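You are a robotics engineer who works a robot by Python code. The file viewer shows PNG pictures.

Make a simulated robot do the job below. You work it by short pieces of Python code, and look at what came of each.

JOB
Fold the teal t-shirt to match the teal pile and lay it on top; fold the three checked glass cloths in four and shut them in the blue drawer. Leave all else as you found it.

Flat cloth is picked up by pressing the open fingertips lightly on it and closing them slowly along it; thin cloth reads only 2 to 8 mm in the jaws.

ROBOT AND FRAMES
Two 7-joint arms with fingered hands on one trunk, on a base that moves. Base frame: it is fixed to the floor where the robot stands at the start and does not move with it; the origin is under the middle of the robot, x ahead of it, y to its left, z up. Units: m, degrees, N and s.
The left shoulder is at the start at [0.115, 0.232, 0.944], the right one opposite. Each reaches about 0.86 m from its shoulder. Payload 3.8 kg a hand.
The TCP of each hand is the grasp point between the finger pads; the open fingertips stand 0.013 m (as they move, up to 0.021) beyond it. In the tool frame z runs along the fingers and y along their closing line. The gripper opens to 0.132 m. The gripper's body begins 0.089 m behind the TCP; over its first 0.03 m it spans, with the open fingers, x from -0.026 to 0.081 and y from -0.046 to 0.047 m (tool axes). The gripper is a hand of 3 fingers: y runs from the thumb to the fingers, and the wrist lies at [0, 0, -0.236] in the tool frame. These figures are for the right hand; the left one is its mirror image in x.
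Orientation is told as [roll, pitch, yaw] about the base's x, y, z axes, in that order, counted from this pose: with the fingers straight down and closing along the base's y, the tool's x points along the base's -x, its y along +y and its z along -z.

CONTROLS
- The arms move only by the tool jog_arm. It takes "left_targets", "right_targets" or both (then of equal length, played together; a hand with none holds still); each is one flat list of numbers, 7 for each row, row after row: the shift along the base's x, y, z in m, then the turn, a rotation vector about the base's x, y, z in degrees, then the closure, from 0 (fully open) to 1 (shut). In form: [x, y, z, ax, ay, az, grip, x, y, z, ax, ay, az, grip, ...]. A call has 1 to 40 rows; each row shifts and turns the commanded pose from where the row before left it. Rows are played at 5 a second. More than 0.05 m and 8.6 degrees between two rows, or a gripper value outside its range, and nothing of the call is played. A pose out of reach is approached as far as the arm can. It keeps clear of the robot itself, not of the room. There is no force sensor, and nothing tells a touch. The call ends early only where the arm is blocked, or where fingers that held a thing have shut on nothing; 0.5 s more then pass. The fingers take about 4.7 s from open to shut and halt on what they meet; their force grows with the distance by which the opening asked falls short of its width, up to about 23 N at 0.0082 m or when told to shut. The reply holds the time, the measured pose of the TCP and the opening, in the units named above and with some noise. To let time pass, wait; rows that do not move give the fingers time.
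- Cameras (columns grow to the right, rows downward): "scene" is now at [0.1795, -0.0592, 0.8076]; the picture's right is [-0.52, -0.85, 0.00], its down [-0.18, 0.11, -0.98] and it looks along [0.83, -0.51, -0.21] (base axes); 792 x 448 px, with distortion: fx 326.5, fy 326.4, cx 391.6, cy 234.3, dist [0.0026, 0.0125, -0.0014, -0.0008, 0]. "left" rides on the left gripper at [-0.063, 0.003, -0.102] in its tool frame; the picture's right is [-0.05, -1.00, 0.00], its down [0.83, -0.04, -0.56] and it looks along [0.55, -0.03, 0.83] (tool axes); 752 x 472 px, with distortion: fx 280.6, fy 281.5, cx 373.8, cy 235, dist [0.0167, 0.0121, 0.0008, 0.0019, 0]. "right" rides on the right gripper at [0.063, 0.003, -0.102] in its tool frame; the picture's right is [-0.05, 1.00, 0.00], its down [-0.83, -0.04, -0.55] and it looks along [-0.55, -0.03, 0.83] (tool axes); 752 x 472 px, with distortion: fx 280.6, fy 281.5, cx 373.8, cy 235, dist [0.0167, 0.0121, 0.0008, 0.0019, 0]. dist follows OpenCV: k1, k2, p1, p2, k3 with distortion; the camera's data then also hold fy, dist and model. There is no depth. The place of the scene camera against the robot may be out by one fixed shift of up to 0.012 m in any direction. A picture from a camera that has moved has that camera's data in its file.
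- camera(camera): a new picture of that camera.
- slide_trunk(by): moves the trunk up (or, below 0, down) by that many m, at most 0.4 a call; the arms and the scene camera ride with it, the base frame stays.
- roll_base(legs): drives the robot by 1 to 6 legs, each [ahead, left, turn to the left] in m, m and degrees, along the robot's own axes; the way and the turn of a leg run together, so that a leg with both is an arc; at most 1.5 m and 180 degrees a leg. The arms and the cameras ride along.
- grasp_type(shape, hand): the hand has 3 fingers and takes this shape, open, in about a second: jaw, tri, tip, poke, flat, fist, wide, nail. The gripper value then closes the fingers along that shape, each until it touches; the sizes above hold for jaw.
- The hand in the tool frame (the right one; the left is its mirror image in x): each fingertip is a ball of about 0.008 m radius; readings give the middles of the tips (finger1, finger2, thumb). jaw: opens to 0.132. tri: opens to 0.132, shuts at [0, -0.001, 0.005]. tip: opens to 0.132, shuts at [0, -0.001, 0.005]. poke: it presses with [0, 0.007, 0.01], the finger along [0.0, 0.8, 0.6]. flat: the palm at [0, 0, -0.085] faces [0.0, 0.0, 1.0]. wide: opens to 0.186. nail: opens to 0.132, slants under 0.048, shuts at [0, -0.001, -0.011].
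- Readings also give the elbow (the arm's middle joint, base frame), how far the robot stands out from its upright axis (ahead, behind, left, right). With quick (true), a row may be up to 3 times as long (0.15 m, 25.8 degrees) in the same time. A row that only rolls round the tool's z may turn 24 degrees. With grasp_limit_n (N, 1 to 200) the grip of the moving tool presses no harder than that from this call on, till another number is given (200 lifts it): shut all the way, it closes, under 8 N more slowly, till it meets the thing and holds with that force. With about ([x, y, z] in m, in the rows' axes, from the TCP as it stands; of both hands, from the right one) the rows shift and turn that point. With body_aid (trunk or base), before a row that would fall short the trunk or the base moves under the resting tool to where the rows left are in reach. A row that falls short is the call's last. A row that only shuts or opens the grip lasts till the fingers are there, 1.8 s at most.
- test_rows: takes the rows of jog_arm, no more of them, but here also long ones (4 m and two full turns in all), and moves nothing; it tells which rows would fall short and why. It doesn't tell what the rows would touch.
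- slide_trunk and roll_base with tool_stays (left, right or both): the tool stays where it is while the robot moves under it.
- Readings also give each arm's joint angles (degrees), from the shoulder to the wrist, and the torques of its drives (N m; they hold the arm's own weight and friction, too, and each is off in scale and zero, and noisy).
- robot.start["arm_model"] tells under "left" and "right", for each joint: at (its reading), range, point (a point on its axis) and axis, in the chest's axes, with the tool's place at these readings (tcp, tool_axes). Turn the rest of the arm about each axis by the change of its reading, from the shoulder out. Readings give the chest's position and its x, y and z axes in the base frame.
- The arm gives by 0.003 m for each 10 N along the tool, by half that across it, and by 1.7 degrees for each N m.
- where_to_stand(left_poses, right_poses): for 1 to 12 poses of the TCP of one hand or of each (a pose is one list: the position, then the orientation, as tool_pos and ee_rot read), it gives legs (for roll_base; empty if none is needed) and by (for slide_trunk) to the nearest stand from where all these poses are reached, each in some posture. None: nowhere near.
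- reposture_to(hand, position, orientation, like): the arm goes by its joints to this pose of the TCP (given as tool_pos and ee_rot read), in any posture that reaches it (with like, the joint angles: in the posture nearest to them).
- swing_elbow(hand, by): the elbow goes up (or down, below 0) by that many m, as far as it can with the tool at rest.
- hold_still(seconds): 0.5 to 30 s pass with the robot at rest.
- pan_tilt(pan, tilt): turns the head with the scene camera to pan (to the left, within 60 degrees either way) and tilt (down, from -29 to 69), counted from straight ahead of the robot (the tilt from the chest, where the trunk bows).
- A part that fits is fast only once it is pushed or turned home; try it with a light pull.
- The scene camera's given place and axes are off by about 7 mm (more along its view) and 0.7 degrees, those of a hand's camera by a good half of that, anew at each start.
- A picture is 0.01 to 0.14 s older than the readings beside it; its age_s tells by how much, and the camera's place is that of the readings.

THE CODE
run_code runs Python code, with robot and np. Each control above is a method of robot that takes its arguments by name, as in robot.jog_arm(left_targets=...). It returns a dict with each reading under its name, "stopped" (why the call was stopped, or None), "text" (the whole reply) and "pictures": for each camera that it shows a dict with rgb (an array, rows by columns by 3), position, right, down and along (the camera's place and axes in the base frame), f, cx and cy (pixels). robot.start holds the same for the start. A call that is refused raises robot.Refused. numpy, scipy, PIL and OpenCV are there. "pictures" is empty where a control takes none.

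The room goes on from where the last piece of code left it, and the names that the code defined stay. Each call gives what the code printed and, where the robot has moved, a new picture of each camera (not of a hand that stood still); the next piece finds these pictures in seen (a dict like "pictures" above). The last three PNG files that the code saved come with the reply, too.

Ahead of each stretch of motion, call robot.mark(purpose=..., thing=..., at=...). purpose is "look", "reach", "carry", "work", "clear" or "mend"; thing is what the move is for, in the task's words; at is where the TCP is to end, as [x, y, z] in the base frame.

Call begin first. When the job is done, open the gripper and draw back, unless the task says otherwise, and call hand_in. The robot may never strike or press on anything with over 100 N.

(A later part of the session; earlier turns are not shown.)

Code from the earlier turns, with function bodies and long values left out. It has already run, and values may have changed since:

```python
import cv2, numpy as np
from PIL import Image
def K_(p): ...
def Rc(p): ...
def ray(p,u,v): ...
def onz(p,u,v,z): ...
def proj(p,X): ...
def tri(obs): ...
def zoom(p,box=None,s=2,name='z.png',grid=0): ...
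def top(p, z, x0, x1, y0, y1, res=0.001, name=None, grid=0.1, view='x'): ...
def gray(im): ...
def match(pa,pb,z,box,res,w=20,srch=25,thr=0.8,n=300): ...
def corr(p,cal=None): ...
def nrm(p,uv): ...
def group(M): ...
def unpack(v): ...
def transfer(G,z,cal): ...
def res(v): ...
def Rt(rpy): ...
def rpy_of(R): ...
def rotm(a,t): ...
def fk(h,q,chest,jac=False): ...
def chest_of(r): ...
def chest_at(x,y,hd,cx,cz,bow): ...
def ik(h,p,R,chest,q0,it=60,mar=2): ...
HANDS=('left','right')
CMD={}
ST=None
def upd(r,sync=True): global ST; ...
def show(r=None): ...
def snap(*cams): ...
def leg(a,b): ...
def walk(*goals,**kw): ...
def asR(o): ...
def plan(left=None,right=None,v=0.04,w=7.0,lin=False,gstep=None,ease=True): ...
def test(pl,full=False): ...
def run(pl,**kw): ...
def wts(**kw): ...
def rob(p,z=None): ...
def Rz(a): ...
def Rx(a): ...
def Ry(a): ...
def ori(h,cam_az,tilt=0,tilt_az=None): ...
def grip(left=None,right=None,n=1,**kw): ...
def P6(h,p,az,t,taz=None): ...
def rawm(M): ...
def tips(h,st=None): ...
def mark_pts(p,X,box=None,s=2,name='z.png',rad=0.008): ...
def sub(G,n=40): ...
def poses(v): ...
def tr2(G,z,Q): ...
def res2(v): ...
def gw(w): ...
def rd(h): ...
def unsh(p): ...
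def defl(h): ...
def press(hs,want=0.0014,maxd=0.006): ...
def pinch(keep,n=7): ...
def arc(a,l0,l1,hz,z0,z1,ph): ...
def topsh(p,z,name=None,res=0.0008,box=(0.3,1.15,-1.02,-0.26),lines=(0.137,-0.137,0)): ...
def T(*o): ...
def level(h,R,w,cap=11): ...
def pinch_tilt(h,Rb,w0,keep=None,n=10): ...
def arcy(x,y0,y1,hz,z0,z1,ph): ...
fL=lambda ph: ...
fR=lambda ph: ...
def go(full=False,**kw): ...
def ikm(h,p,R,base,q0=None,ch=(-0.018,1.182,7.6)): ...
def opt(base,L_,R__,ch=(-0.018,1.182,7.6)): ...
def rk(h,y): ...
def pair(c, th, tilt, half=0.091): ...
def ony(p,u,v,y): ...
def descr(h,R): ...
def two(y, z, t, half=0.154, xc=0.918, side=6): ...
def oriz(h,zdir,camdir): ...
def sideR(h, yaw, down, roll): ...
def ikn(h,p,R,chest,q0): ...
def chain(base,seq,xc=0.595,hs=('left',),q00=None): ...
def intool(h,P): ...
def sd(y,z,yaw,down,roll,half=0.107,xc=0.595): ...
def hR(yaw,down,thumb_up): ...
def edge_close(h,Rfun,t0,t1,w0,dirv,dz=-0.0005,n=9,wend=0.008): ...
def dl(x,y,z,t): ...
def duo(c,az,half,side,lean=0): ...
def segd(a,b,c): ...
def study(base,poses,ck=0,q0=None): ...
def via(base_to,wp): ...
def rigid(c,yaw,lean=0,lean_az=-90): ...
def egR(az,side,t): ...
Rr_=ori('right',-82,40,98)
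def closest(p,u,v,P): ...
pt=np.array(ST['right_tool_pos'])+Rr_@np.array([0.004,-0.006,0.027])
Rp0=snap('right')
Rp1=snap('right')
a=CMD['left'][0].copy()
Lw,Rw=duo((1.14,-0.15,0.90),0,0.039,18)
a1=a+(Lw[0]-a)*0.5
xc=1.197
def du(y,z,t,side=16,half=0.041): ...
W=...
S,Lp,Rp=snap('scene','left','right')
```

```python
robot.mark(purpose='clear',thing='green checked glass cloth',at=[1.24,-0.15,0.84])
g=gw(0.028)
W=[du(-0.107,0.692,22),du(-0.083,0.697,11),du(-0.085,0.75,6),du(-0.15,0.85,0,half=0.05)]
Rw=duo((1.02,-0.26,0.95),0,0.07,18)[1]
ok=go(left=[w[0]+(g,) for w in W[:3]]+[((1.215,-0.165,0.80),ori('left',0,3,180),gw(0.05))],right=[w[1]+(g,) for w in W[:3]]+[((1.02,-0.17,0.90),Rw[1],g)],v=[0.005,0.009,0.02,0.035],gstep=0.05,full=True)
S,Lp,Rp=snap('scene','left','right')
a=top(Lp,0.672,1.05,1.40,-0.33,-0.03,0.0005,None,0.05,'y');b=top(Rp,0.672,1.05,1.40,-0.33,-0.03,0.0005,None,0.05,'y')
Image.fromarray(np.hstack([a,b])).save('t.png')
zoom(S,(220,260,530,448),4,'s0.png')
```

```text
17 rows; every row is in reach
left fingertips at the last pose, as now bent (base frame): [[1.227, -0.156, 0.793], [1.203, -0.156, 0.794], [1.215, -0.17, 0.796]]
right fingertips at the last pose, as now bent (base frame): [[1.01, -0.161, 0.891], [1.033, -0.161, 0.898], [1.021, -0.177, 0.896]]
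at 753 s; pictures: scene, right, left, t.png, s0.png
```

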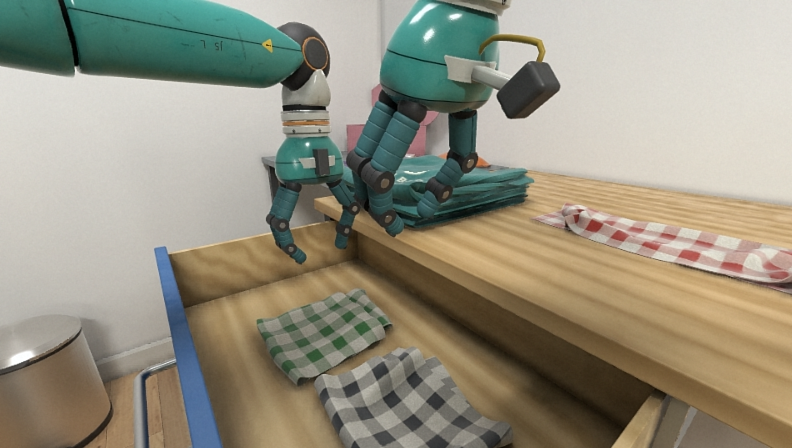

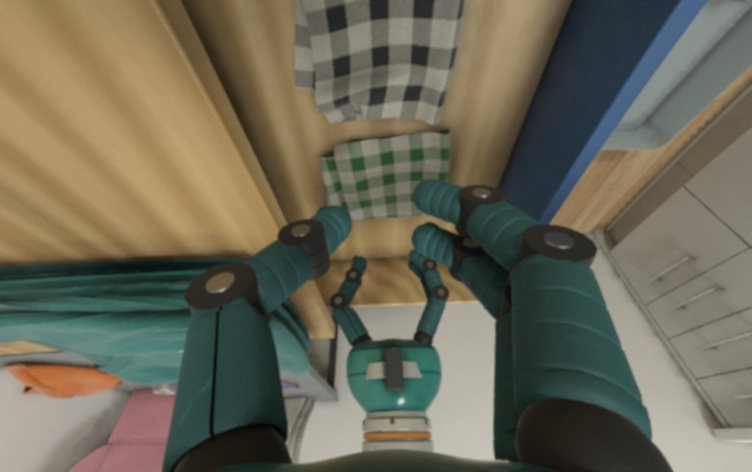

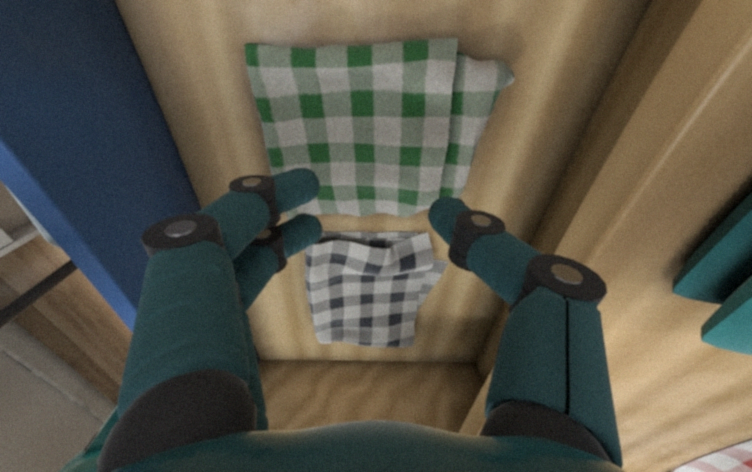

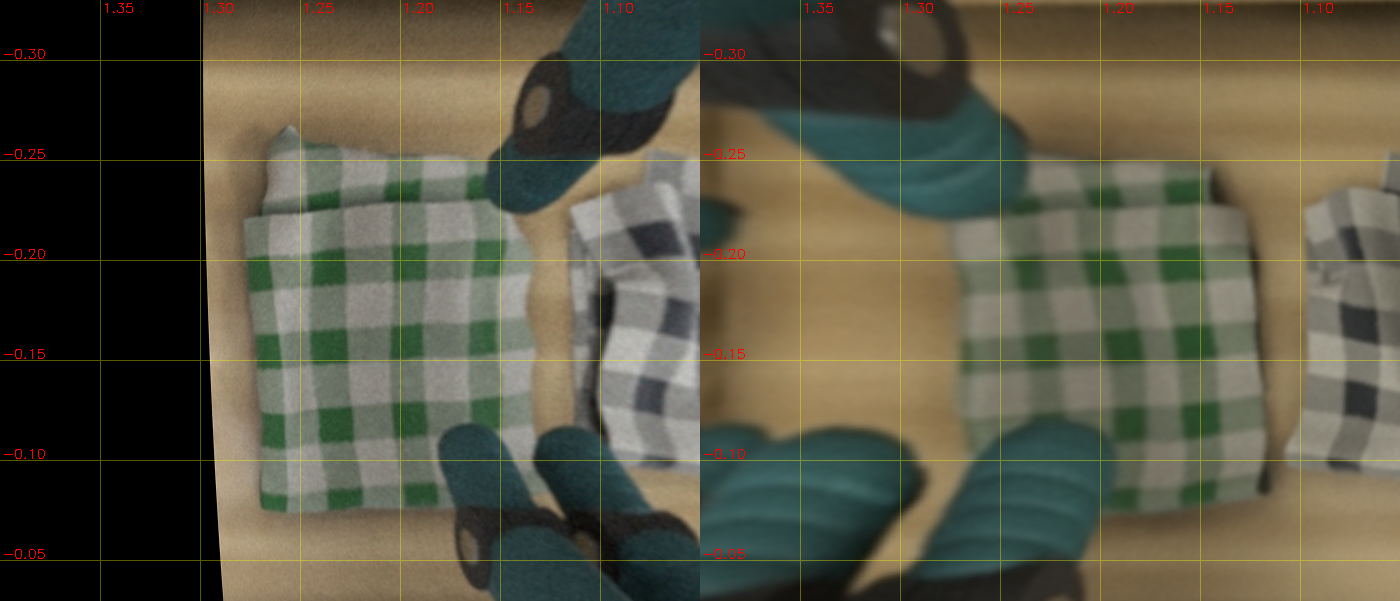

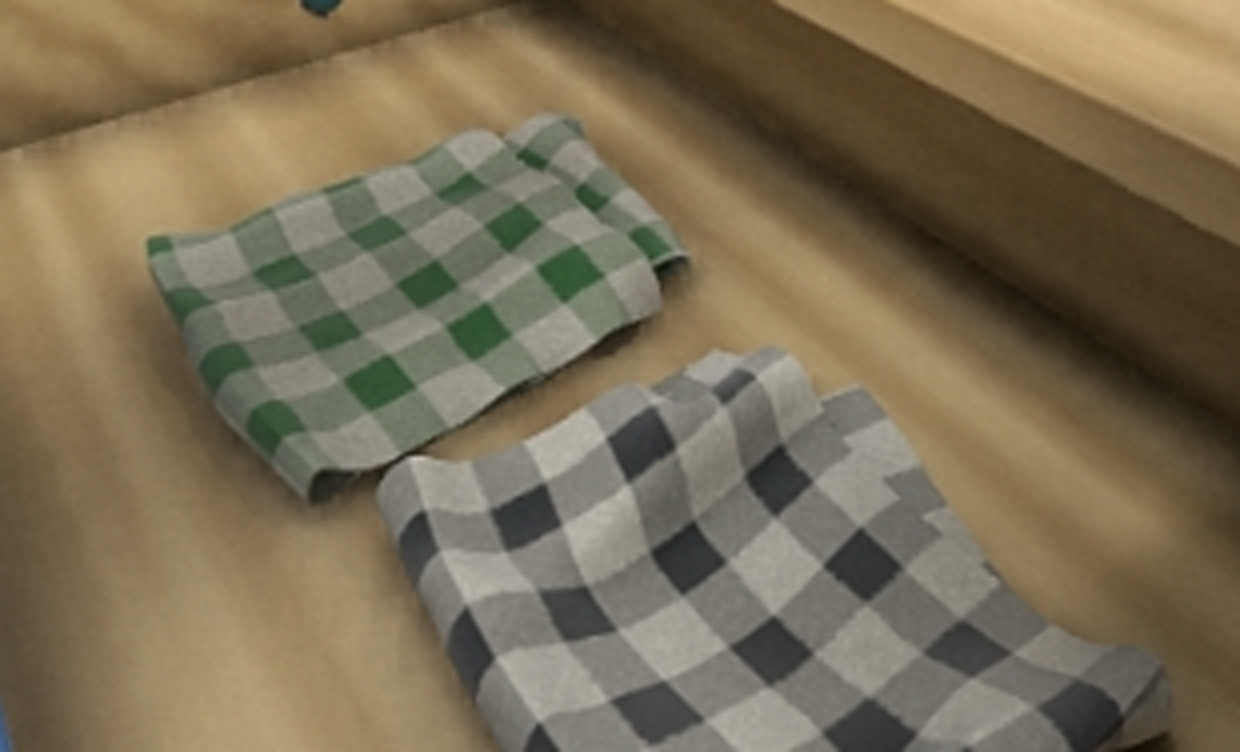

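```python
robot.mark(purpose='carry',thing='green checked glass cloth',at=[1.30,-0.15,0.677])
Rs=ori('left',0,3,0);g=gw(0.07)
go(left=[((1.212,-0.15,0.70),Rs,g),((1.212,-0.15,0.678),Rs,g)],v=[0.03,0.008],gstep=0.06)
press(['left'],want=0.0012,maxd=0.005)
p=CMD['left'][0].copy()
go(left=[(p+[0.088,0,0],)],v=0.012,lin=True);print(defl('left'))
robot.mark(purpose='clear',thing='green checked glass cloth',at=[1.25,-0.16,0.76])
go(left=[(p+[0.088,0,0.025],),((1.22,-0.16,0.765),ori('left',0,0),g)],v=[0.012,0.03])
S,Lp=snap('scene','left')
top(Lp,0.672,0.85,1.40,-0.33,-0.03,0.0005,'t.png',0.05,'y')
zoom(S,(220,260,530,448),4,'s0.png')
```

```text
defl {'left': (np.float64(0.678), np.float64(-0.0013))}
defl {'left': (np.float64(0.6755), np.float64(0.0004))}
defl {'left': (np.float64(0.673), np.float64(0.0022))}
NOT RUN: left hand would fall short: row 8, 9 (row 8: the arm is stretched; short by 0.006 m and 0.0 degrees; the last pose is in reach with the trunk moved by -0.15 m; with body_aid the robot looks for a place from which the rows are in reach)
left fingertips at the last pose, as now bent (base frame): [[1.313, -0.106, 0.666], [1.289, -0.106, 0.665], [1.301, -0.193, 0.666]]
0.0021999999999997577
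at 759 s; pictures: scene, left, t.png, s0.png
```

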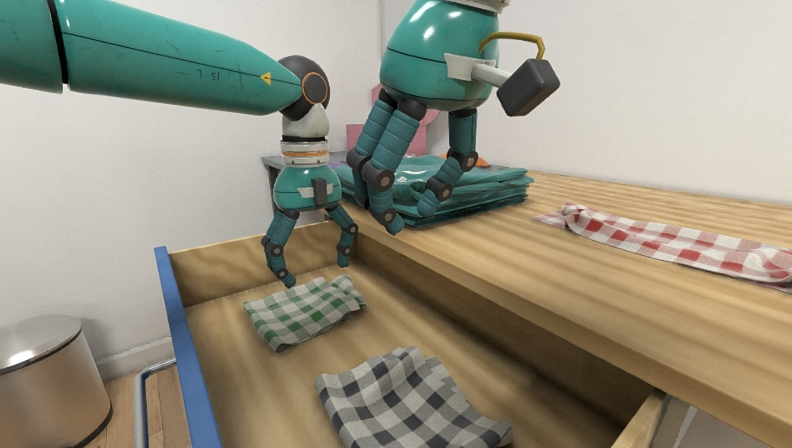

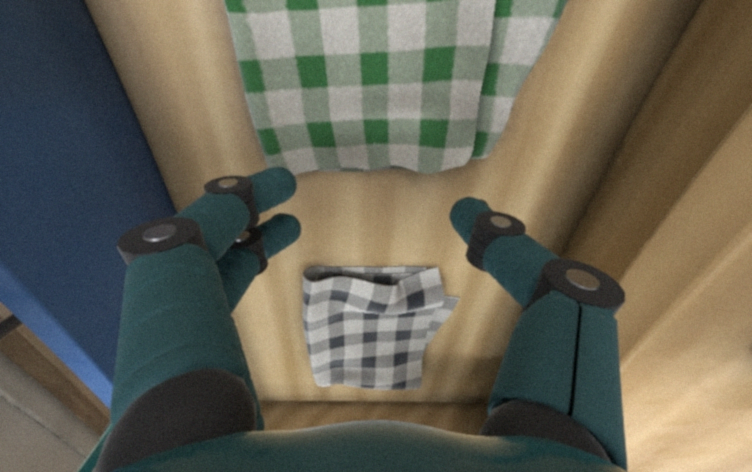

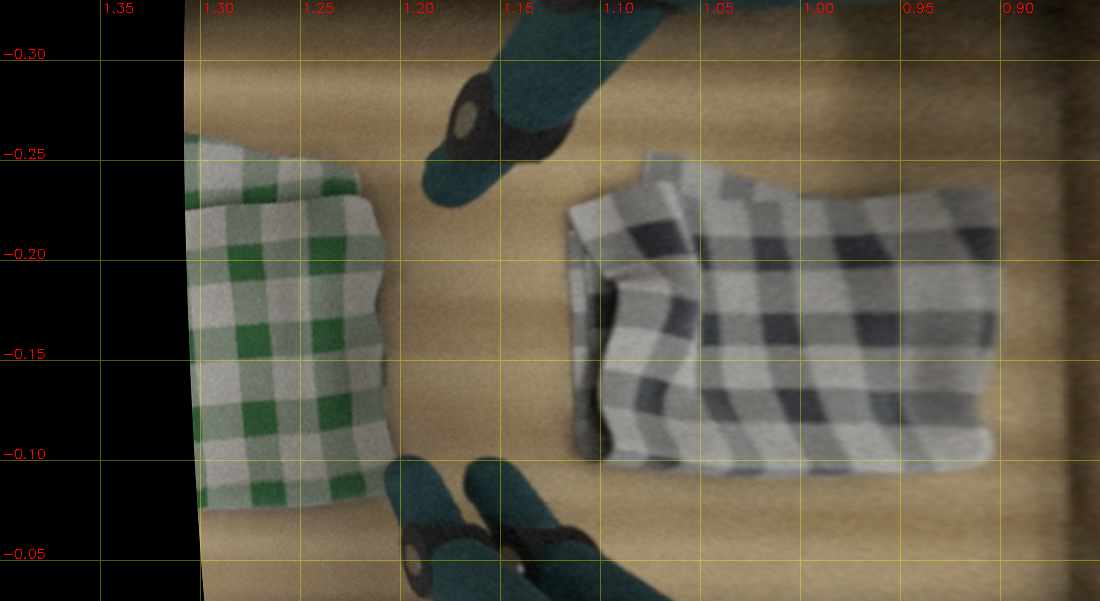

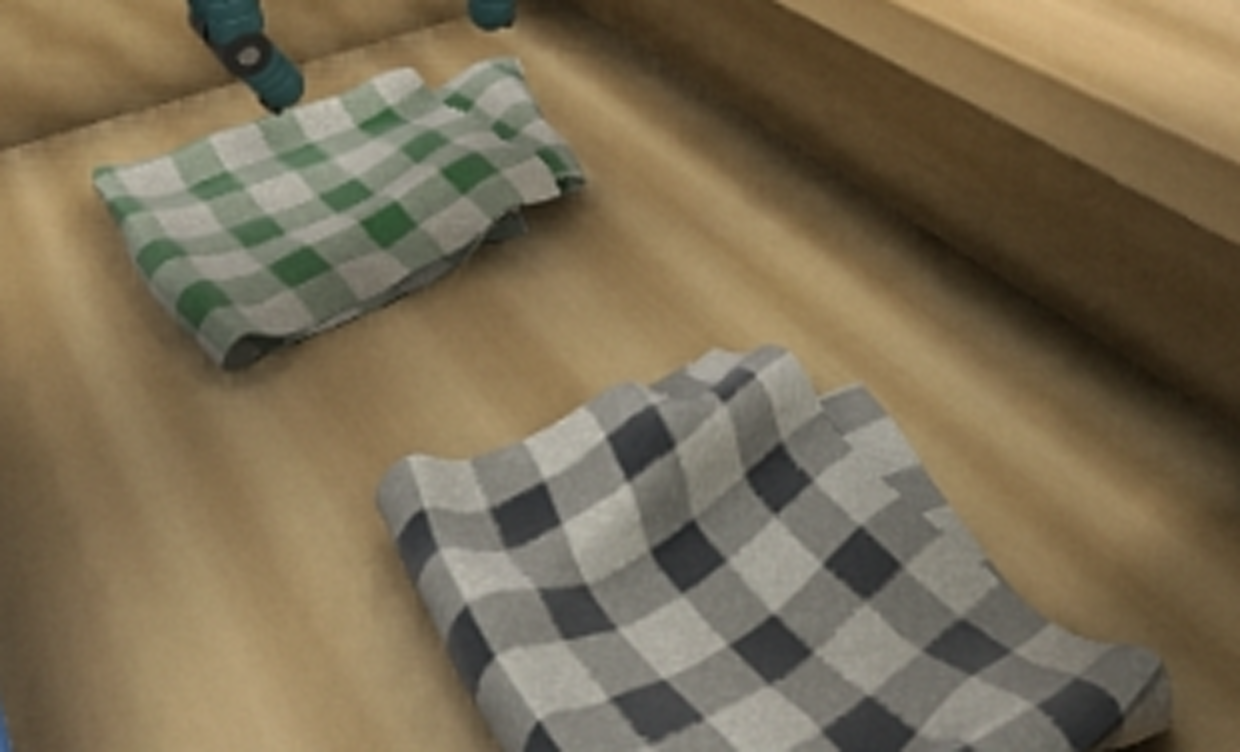

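```python
q0={'left':[72,20,-69,85,-119,83,132],'right':[77,30,-69,55,-95,82,-17]}
for b,ck in [((0.60,-0.04,-48),70),((0.60,-0.04,-40),70),((0.60,-0.04,-55),70),((0.60,-0.03,-42),120)]:
    print(b,ck);study(b,[('pick',duo((0.92,-0.565,0.813),90,0.0425,15)),('up',duo((0.88,-0.50,0.99),90,0.0425,15))],ck,q0)
print(ST['stands out'])
```

```text
(0.6, -0.04, -48) 70
   pick | l e0.000 m32 [93, 20, -59, 71, -118, 83, 114] head 0.32 elb z 1.02 | r e0.000 m26 [103, 31, -78, 31, -75, 89, -28] head 0.39 elb z 1.08
   up | l e0.000 m30 [118, 36, -69, 93, -90, 85, 132] head 0.36 elb z 1.18 | r e0.000 m30 [130, 52, -103, 69, -48, 85, -10] head 0.44 elb z 1.24
(0.6, -0.04, -40) 70
   pick | l e0.000 m31 [98, 8, -59, 58, -118, 80, 107] head 0.28 elb z 1.03 | r e0.000 m29 [96, 50, -75, 53, -75, 86, -18] head 0.45 elb z 1.09
   up | l e0.000 m28 [118, 24, -66, 84, -93, 87, 125] head 0.37 elb z 1.17 | r e0.000 m30 [127, 67, -99, 81, -53, 85, -4] head 0.45 elb z 1.24
(0.6, -0.04, -55) 70
   pick | l e0.000 m31 [89, 30, -58, 81, -118, 84, 120] head 0.35 elb z 1.02 | r e0.011 m9 [105, 14, -58, 11, -96, 91, -37] head 0.32 elb z 1.08
   up | l e0.000 m30 [116, 45, -70, 101, -90, 85, 137] head 0.36 elb z 1.18 | r e0.000 m28 [132, 39, -107, 57, -42, 87, -17] head 0.43 elb z 1.24
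(0.6, -0.03, -42) 120
   pick | l e0.000 m30 [106, 14, -59, 65, -114, 85, 111] head 0.32 elb z 1.00 | r e0.000 m27 [109, 53, -80, 55, -70, 88, -17] head 0.47 elb z 1.07
   up | l e0.000 m30 [133, 29, -72, 83, -83, 85, 126] head 0.39 elb z 1.17 | r e0.000 m26 [142, 65, -108, 76, -46, 89, -8] head 0.46 elb z 1.22
[0.7, 0.28, 0.39, 0.37]
at 759 s; pictures: none, as the robot has not moved
```

```python
RB=(0.60,-0.035,-41);g=gw(0.052)
Lw,Rw=duo((0.922,-0.565,0.905),90,0.05,16);Lv,Rv_=via(RB,Lw+(g,)),via(RB,Rw+(g,));print(Lv[0],Rv_[0])
robot.mark(purpose='carry',thing='grey checked glass cloth',at=[0.925,-0.16,0.675])
g7=gw(0.066)
ok=go(left=[((1.10,-0.162,0.75),ori('left',0),g7),((0.995,-0.162,0.71),ori('left',0),g7),((0.995,-0.162,0.677),)],right=[((0.98,-0.33,0.93),ori('right',-130,17,50),g),Rv_,()],v=[0.035,0.03,0.008],full=True)
if ok:
    press(['left'],want=0.0016,maxd=0.006)
    p=CMD['left'][0].copy()
    ok=go(left=[(p+[-0.07,0,0],)],v=0.012,lin=True);print(defl('left'))
if ok:
    robot.mark(purpose='clear',thing='grey checked glass cloth',at=[0.95,-0.16,0.80])
    ok=go(left=[(CMD['left'][0]+[0,0,0.03],),((0.95,-0.165,0.80),ori('left',10,3,190),g)],v=[0.012,0.03])
S,Lp=snap('scene','left')
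top(Lp,0.672,0.80,1.20,-0.33,-0.03,0.0005,'t.png',0.05,'y')
```

```text
[ 0.9598 -0.3446  0.905 ] [ 0.9579 -0.4446  0.905 ]
18 rows; every row is in reach
left fingertips at the last pose, as now bent (base frame): [[1.007, -0.118, 0.67], [0.983, -0.118, 0.67], [0.995, -0.205, 0.671]]
right fingertips at the last pose, as now bent (base frame): [[0.936, -0.454, 0.895], [0.936, -0.431, 0.901], [0.981, -0.444, 0.899]]
defl {'left': (np.float64(0.677), np.float64(-0.0009))}
defl {'left': (np.float64(0.6745), np.float64(0.0009))}
defl {'left': (np.float64(0.6732), np.float64(0.0024))}
0.0022999999999999687
at 768 s; pictures: scene, right, left, t.png
```

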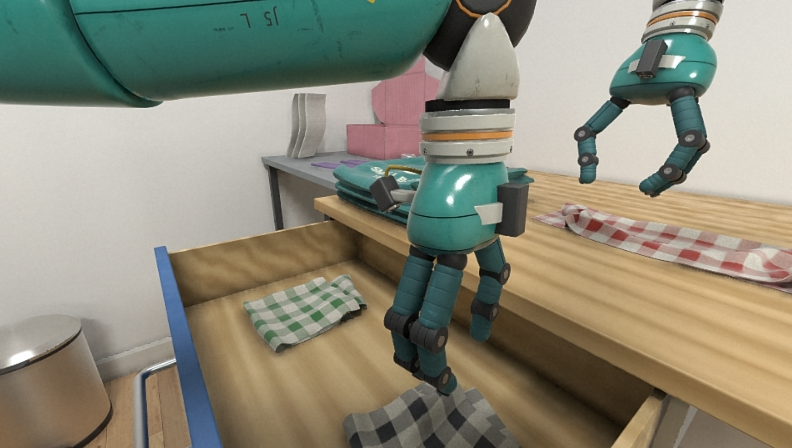

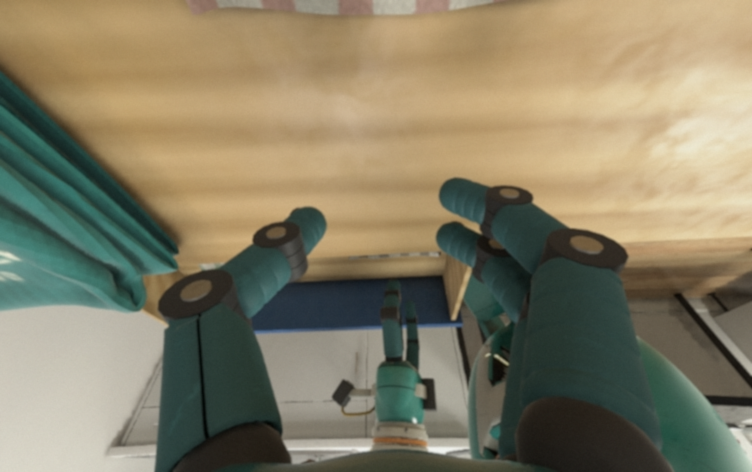

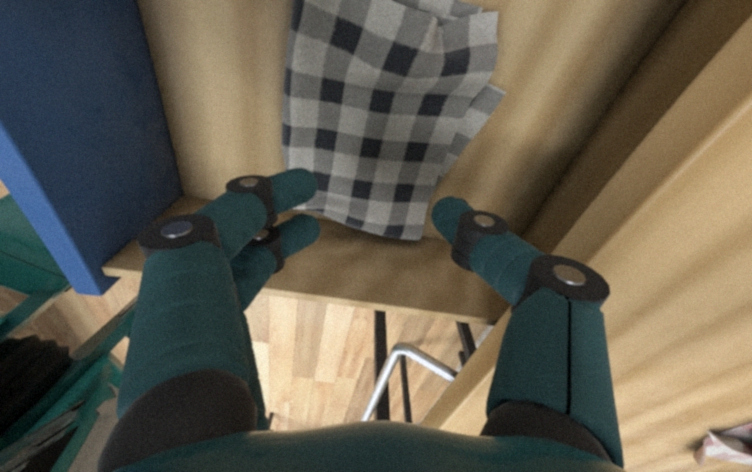

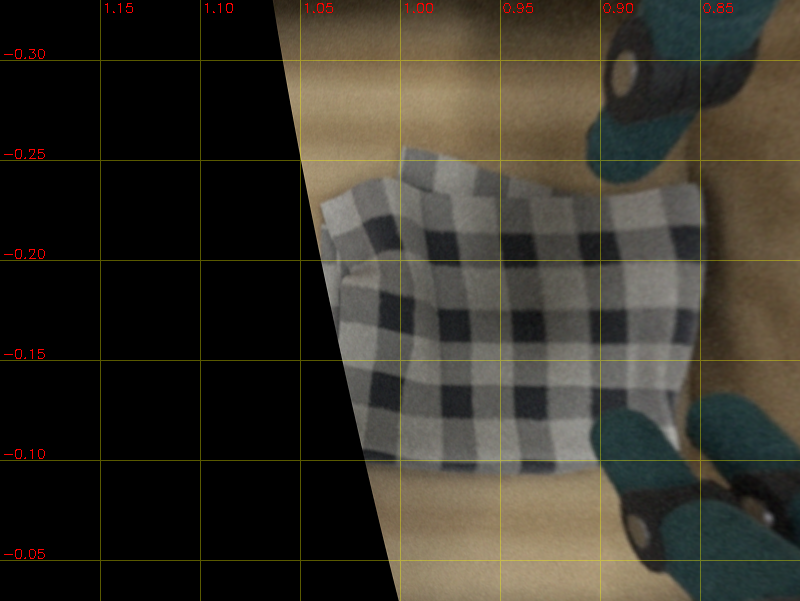

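```python
robot.mark(purpose='reach',thing='red checked glass cloth',at=[0.922,-0.525,0.811])
ok=go(left=[((0.96,-0.21,0.89),ori('left',45,9,225),g),Lv],full=True)
if ok:
    walk(RB)
    upd(robot.pan_tilt(pan=-12,tilt=14))
show()
S,Lp,Rp=snap('scene','left','right')
a=top(Lp,0.806,0.71,1.13,-0.68,-0.45,0.0005,None,0.05,'y');b=top(Rp,0.806,0.71,1.13,-0.68,-0.45,0.0005,None,0.05,'y')
Image.fromarray(np.vstack([a,b])).save('t.png')
```

```text
13 rows; every row is in reach
left fingertips at the last pose, as now bent (base frame): [[0.926, -0.333, 0.895], [0.926, -0.356, 0.901], [0.995, -0.346, 0.899]]
left [0.9243, -0.5142, 0.9028] [-0.1, 16.2, 90.0] w 0.0521 q [105.0, 13.9, -56.4, 66.3, -112.1, 87.4, 111.1] elb [1.0049, -0.1661, 1.073]
right [0.924, -0.6139, 0.9028] [-0.3, -16.0, 89.8] w 0.0511 q [97.3, 47.0, -50.3, 49.1, -90.6, 104.2, -16.9] elb [0.656, -0.5499, 1.0901]
t 774.8 base [0.6016, -0.0322, -41.1] out [0.72, 0.28, 0.31, 0.42] chest [0.6248, -0.0558, 1.109] bow 22.8 trunk [-0.407, 0.074]
at 775 s; pictures: scene, right, left, t.png
```

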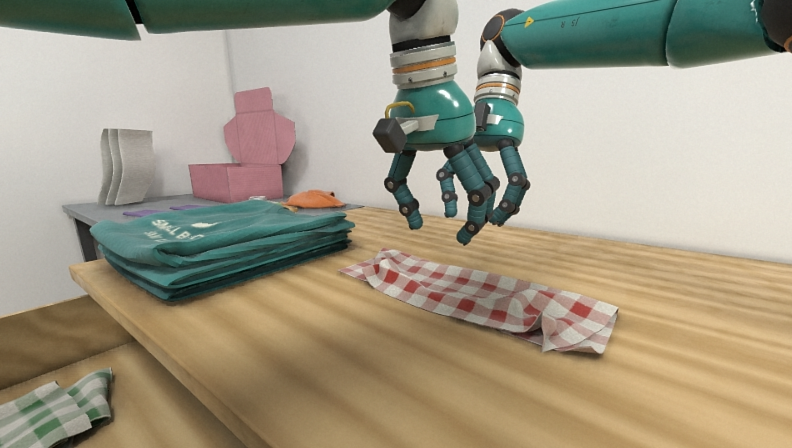

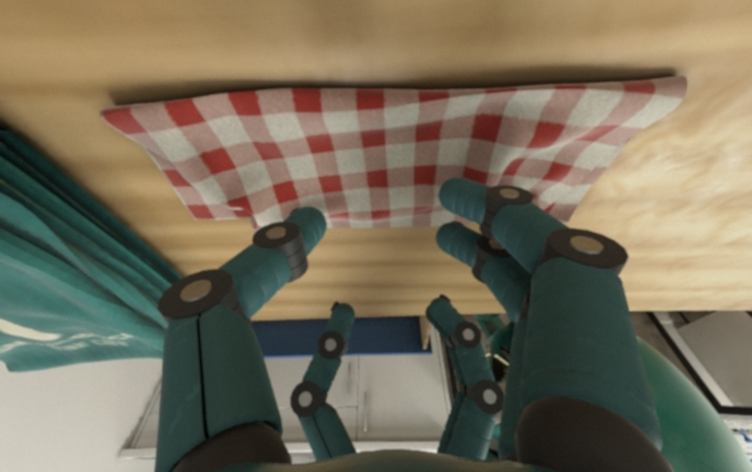

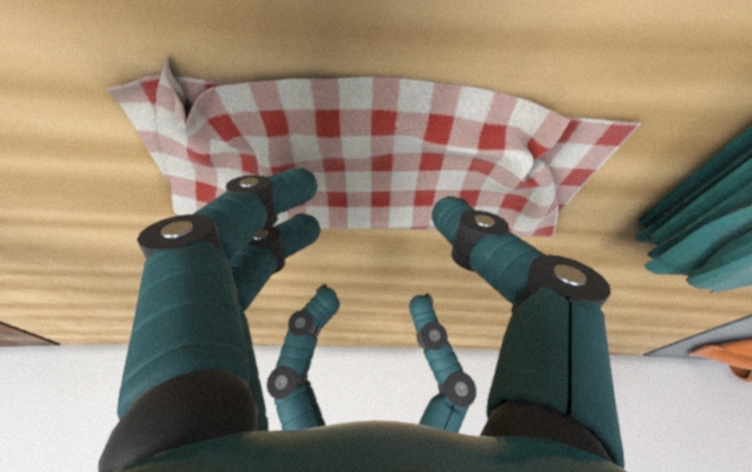

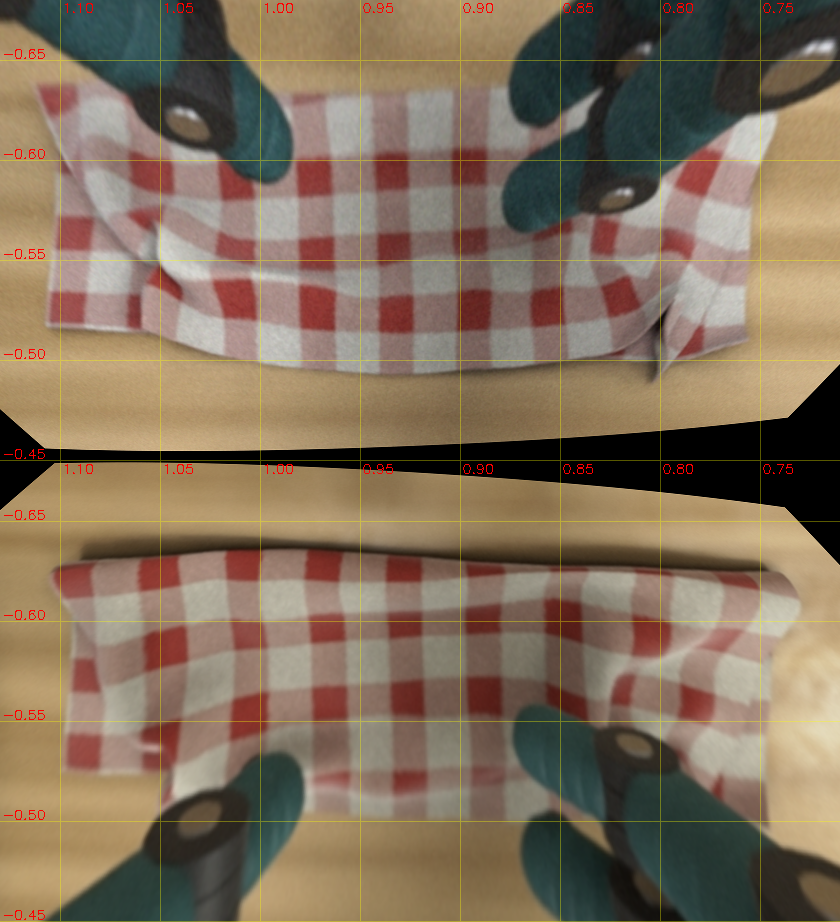

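```python
Lw,Rw=duo((0.925,-0.572,0.9),90,0.037,17)
RLp,hl=level('left',Lw[1],0.052);RRp,hr=level('right',Rw[1],0.052);print(hl,hr)
pL=np.array([0.927,-0.533,0.8005+hl-0.003]);pR=np.array([0.921,-0.609,0.8005+hr-0.003])
ok=go(left=[(pL+[0,0,0.018],RLp),(pL,RLp)],right=[(pR+[0,0,0.018],RRp),(pR,RRp)],v=[0.025,0.007],full=True)
if ok:
    press(['left','right'],want=0.0024,maxd=0.005)
    print(tips('left'),tips('right'))
    grip(left=gw(0.028),right=gw(0.028),n=5);rd('left');rd('right')
S,Lp,Rp=snap('scene','left','right')
zoom(S,(300,170,660,400),3,'s0.png')
```

```text
0.014046340110094542 0.014046340110094542
7 rows; every row is in reach
left fingertips at the last pose, as now bent (base frame): [[0.893, -0.522, 0.806], [0.893, -0.545, 0.813], [0.962, -0.533, 0.806]]
right fingertips at the last pose, as now bent (base frame): [[0.888, -0.619, 0.806], [0.887, -0.595, 0.812], [0.956, -0.607, 0.806]]
defl {'left': (np.float64(0.8115), np.float64(0.0029)), 'right': (np.float64(0.8115), np.float64(0.0043))}
[[ 0.8925 -0.5228  0.8083]
 [ 0.8929 -0.5454  0.8162]
 [ 0.9622 -0.5345  0.8091]] [[ 0.8882 -0.6186  0.8095]
 [ 0.8886 -0.5956  0.8157]
 [ 0.9559 -0.6074  0.8094]]
left cmd [ 0.927  -0.533   0.8115] meas [0.9268, -0.5328, 0.813] [3.8, 16.9, 91.2] w 0.0172 tq [12.41, 3.27, 4.66, 1.26, 0.08, 0.15, -0.02] tips [[-0.0118, 0.0115, 0.0025], [0.0115, 0.012, 0.0027], [0.0001, -0.0108, 0.0008]]
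right cmd [ 0.921  -0.609   0.8115] meas [0.9212, -0.6089, 0.814] [3.9, -16.9, 88.8] w 0.0186 tq [19.07, 5.08, 2.82, 1.71, -0.1, -0.34, 0.1] tips [[0.0123, 0.0124, 0.0024], [-0.0124, 0.0128, 0.003], [0.0002, -0.0113, 0.0015]]
at 780 s; pictures: scene, right, left, s0.png
```

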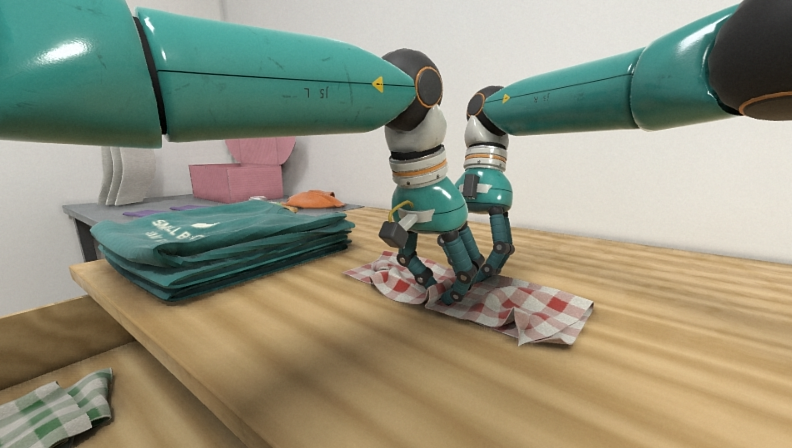

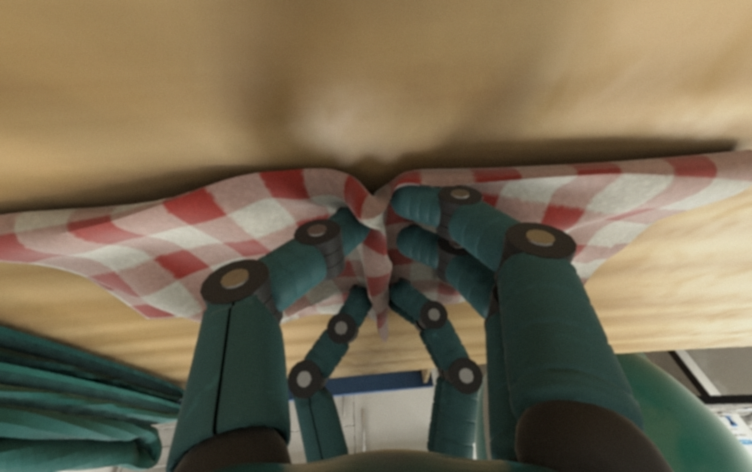

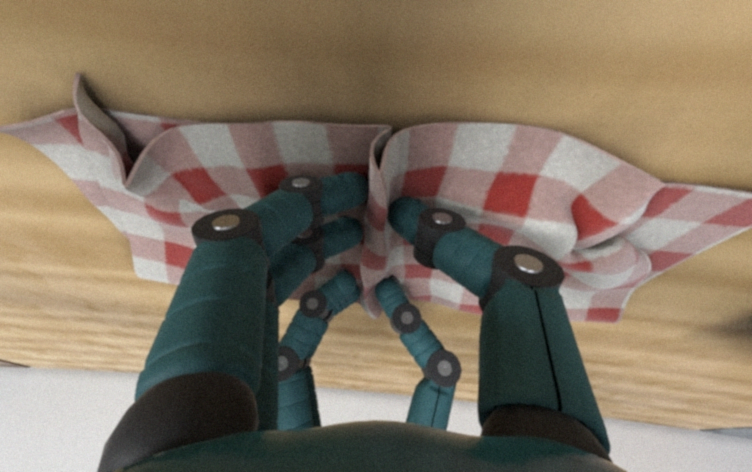

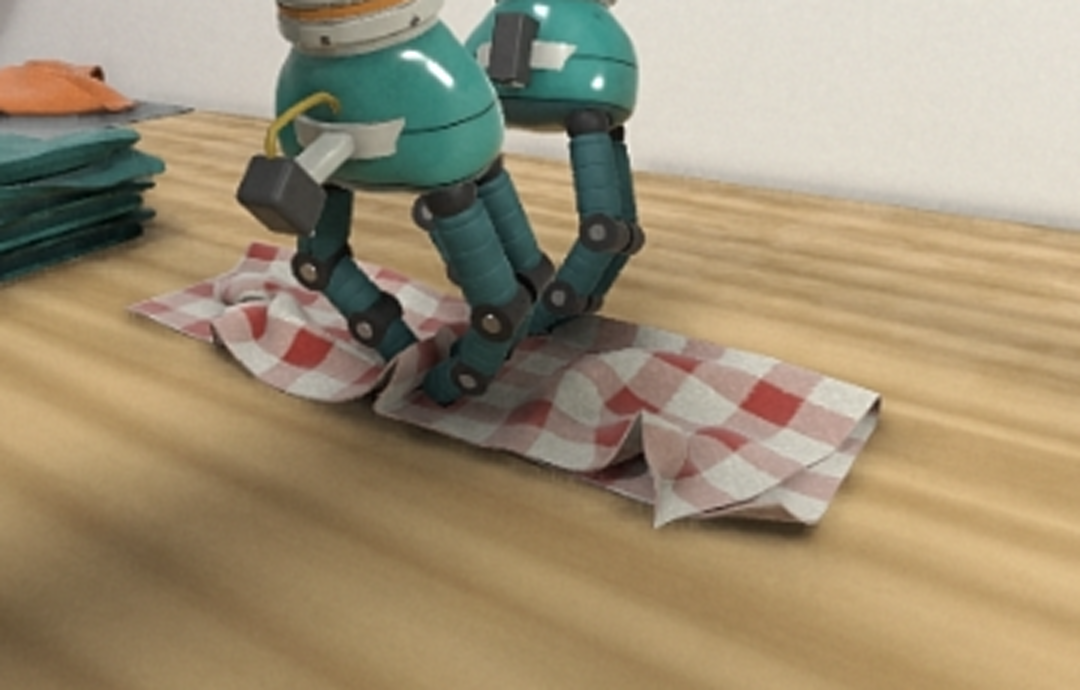

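```python
grip(left=1.0,right=1.0,n=3);grip(left=1.0,right=1.0,n=2);rd('left');rd('right')
robot.mark(purpose='work',thing='red checked glass cloth',at=[0.90,-0.49,0.99])
a,b=CMD['left'][0].copy(),CMD['right'][0].copy()
D=[np.array(x) for x in ([0,0,0.02],[-0.004,0.006,0.11],[-0.025,0.04,0.185])]
ok=go(left=[(a+d,) for d in D],right=[(b+d,) for d in D],v=[0.007,0.018,0.02],full=True)
rd('left');rd('right')
S,Lp,Rp=snap('scene','left','right')
zoom(S,(330,60,600,330),3.5,'s0.png',20)
```

```text
left cmd [ 0.927  -0.533   0.8115] meas [0.927, -0.5332, 0.8135] [3.8, 17.0, 91.2] w 0.0088 tq [11.1, 3.27, 3.94, 1.44, 0.12, 0.6, 0.06] tips [[-0.0107, 0.007, 0.0023], [0.0116, 0.0073, 0.0026], [0.0, -0.008, 0.0014]]
right cmd [ 0.921  -0.609   0.8115] meas [0.922, -0.6079, 0.8143] [3.8, -17.0, 88.9] w 0.0111 tq [17.92, 6.01, 2.47, 1.45, -0.5, -0.21, 0.1] tips [[0.0124, 0.0068, 0.0017], [-0.0121, 0.008, 0.0028], [0.0001, -0.0069, 0.0015]]
14 rows; every row is in reach
left fingertips at the last pose, as now bent (base frame): [[0.895, -0.481, 0.992], [0.896, -0.504, 0.998], [0.909, -0.492, 0.995]]
right fingertips at the last pose, as now bent (base frame): [[0.888, -0.579, 0.992], [0.889, -0.556, 0.998], [0.903, -0.568, 0.996]]
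left cmd [ 0.902  -0.493   0.9965] meas [0.9021, -0.493, 0.9967] [3.9, 17.0, 91.3] w 0.0068 tq [12.65, 4.93, 6.34, 1.12, 0.42, 0.67, -0.03] tips [[-0.0122, 0.0063, 0.0034], [0.0116, 0.0073, 0.0026], [0.0, -0.008, 0.0014]]
right cmd [ 0.896  -0.569   0.9965] meas [0.8964, -0.5679, 0.9964] [4.0, -17.0, 88.9] w 0.0086 tq [20.66, 5.58, 4.77, -1.26, -0.55, 0.16, 0.14] tips [[0.0122, 0.0078, 0.0035], [-0.0121, 0.008, 0.0028], [0.0001, -0.0069, 0.0015]]
at 785 s; pictures: scene, right, left, s0.png
```

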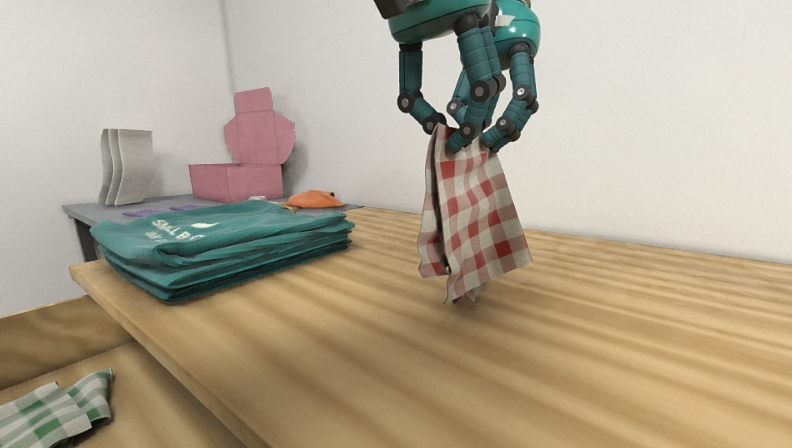

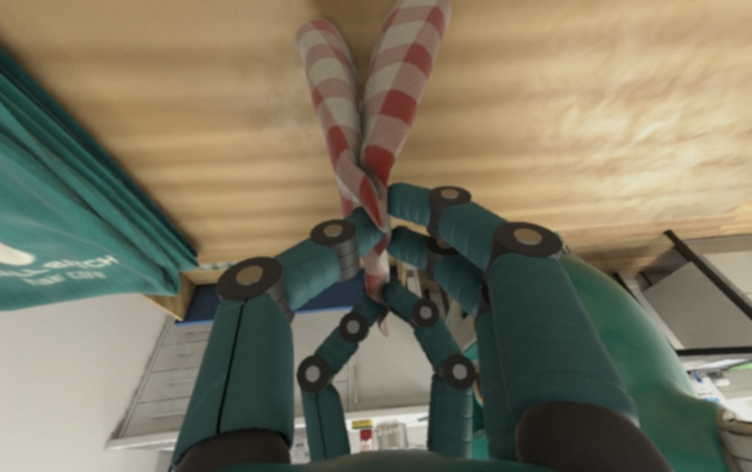

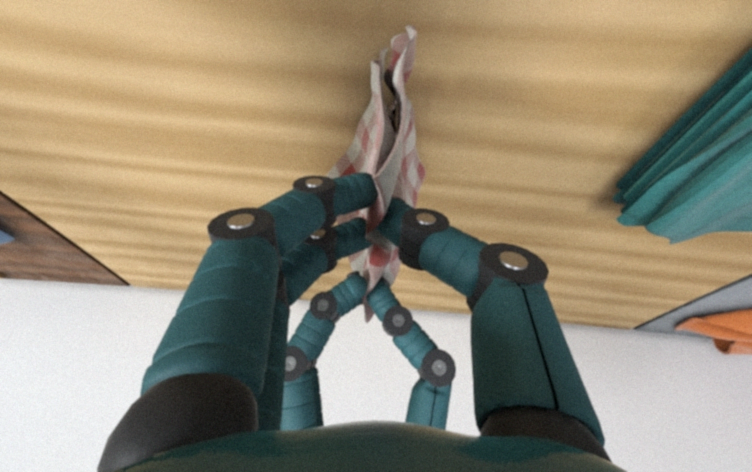

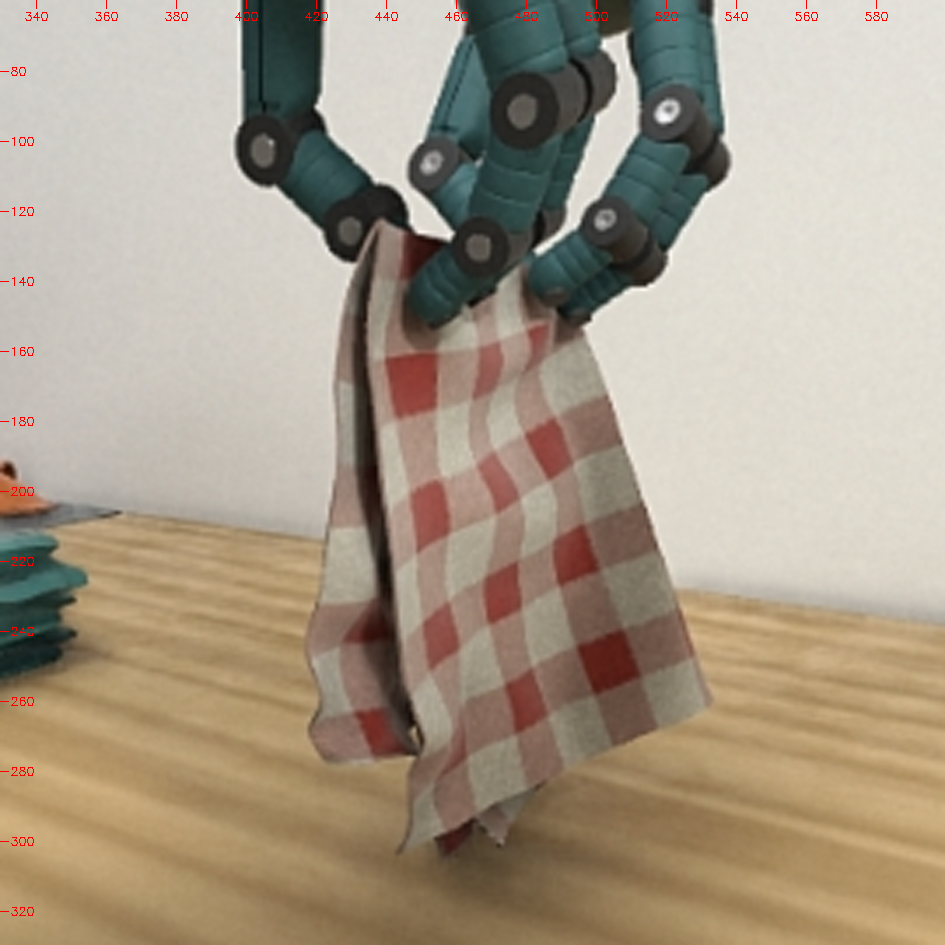

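```python
zoom(Lp,(330,10,450,200),6,'l0.png',20);zoom(S,(405,200,525,315),8,'s0.png',10)
T((S,444,303),(Lp,373,62));T((S,422,274),(Lp,409,28))
```

```text
[ 0.8929 -0.4913  0.8231] sh [ 0.5268 -0.0271] [[2.7, -0.5], [3.0, -2.3]]
[ 0.9123 -0.4606  0.8617] sh [0.5463 0.0035] [[-3.8, 0.3], [-5.5, 4.0]]
at 785 s; pictures: l0.png, s0.png
```

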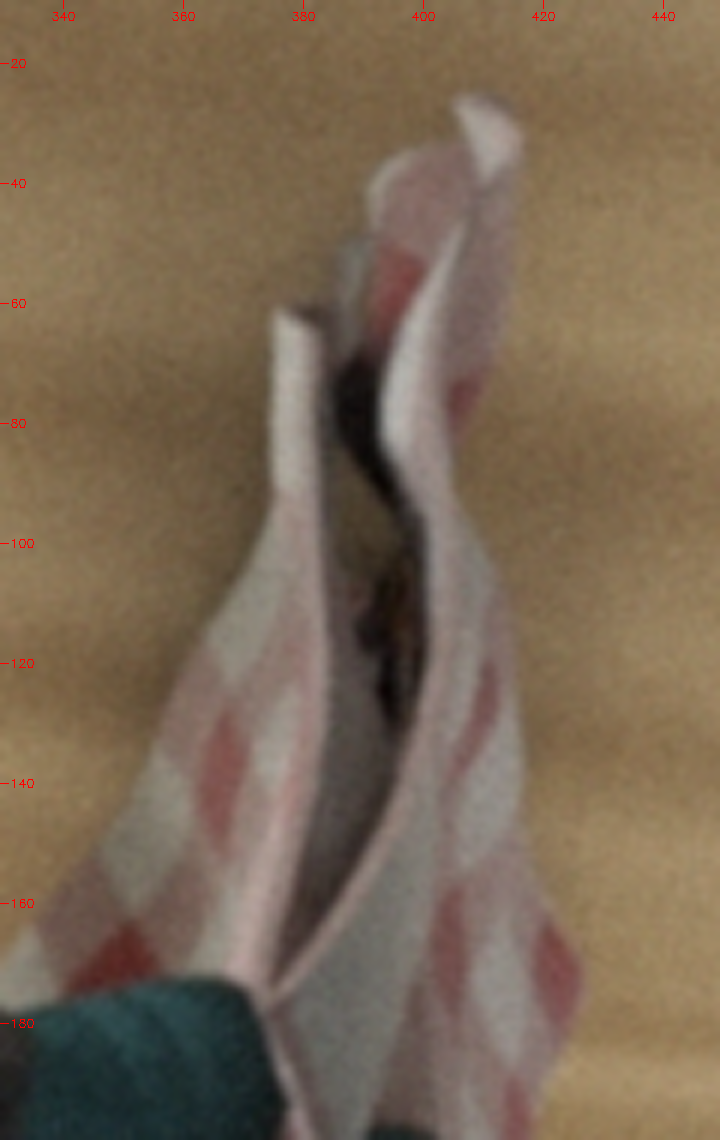

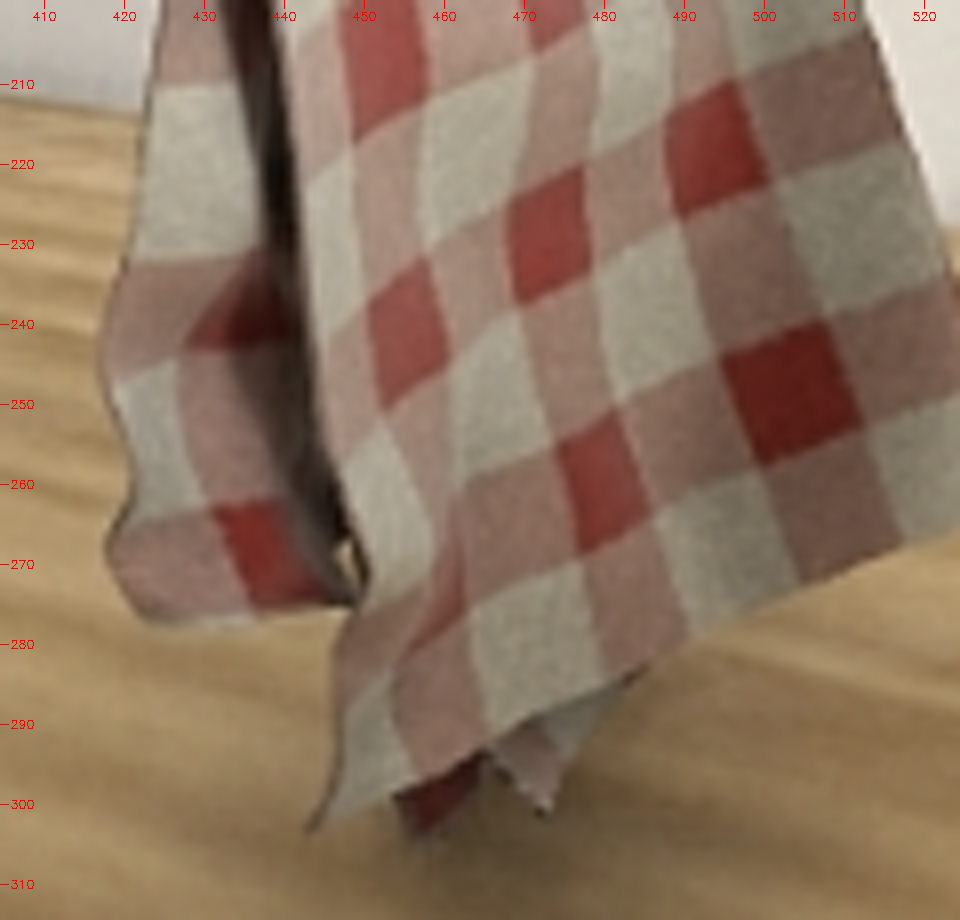

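```python
GRIP0={h:(CMD[h][0].copy(),CMD[h][1].copy()) for h in HANDS};C0=(GRIP0['left'][0]+GRIP0['right'][0])/2
robot.mark(purpose='carry',thing='red checked glass cloth',at=[1.165,-0.10,0.688])
DB3=(0.645,0.135,-42)
tgt=[via(DB3,w) for w in rigid((1.07,-0.17,0.995),-90,4)]
cT=(tgt[0][0]+tgt[1][0])/2;print(cT)
W=[rigid(C0+(cT-C0)*f,-89*f,4*f,-89) for f in (0.25,0.5,0.75)]+[tgt]
ok=go(left=[w[0] for w in W],right=[w[1] for w in W],w=6,full=True)
if ok:
    walk(DB3)
    upd(robot.pan_tilt(pan=3,tilt=24))
show()
S,Lp,Rp=snap('scene','left','right')
zoom(Lp,(310,0,470,200),5,'l0.png',20)
```

```text
[ 1.0313 -0.3305  0.995 ]
16 rows; every row is in reach
left fingertips at the last pose, as now bent (base frame): [[1.08, -0.325, 0.989], [1.057, -0.325, 0.996], [1.07, -0.339, 0.995]]
right fingertips at the last pose, as now bent (base frame): [[0.983, -0.32, 0.989], [1.006, -0.319, 0.996], [0.994, -0.335, 0.994]]
left [1.107, -0.1714, 0.995] [-0.5, 17.2, -0.3] w 0.0059 q [109.4, 45.5, -59.4, 70.1, -73.8, 103.7, 4.7] elb [1.1501, 0.1179, 1.1449]
right [1.0316, -0.1664, 0.9947] [-0.6, -17.1, 0.4] w 0.0055 q [124.5, 45.4, -77.4, 102.8, -85.3, 77.3, 134.0] elb [0.7249, -0.346, 1.2148]
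t 793.0 base [0.6414, 0.1311, -41.9] out [0.66, 0.28, 0.4, 0.36] chest [0.6676, 0.1116, 1.1083] bow 22.9 trunk [-0.407, 0.075]
at 793 s; pictures: scene, right, left, l0.png
```

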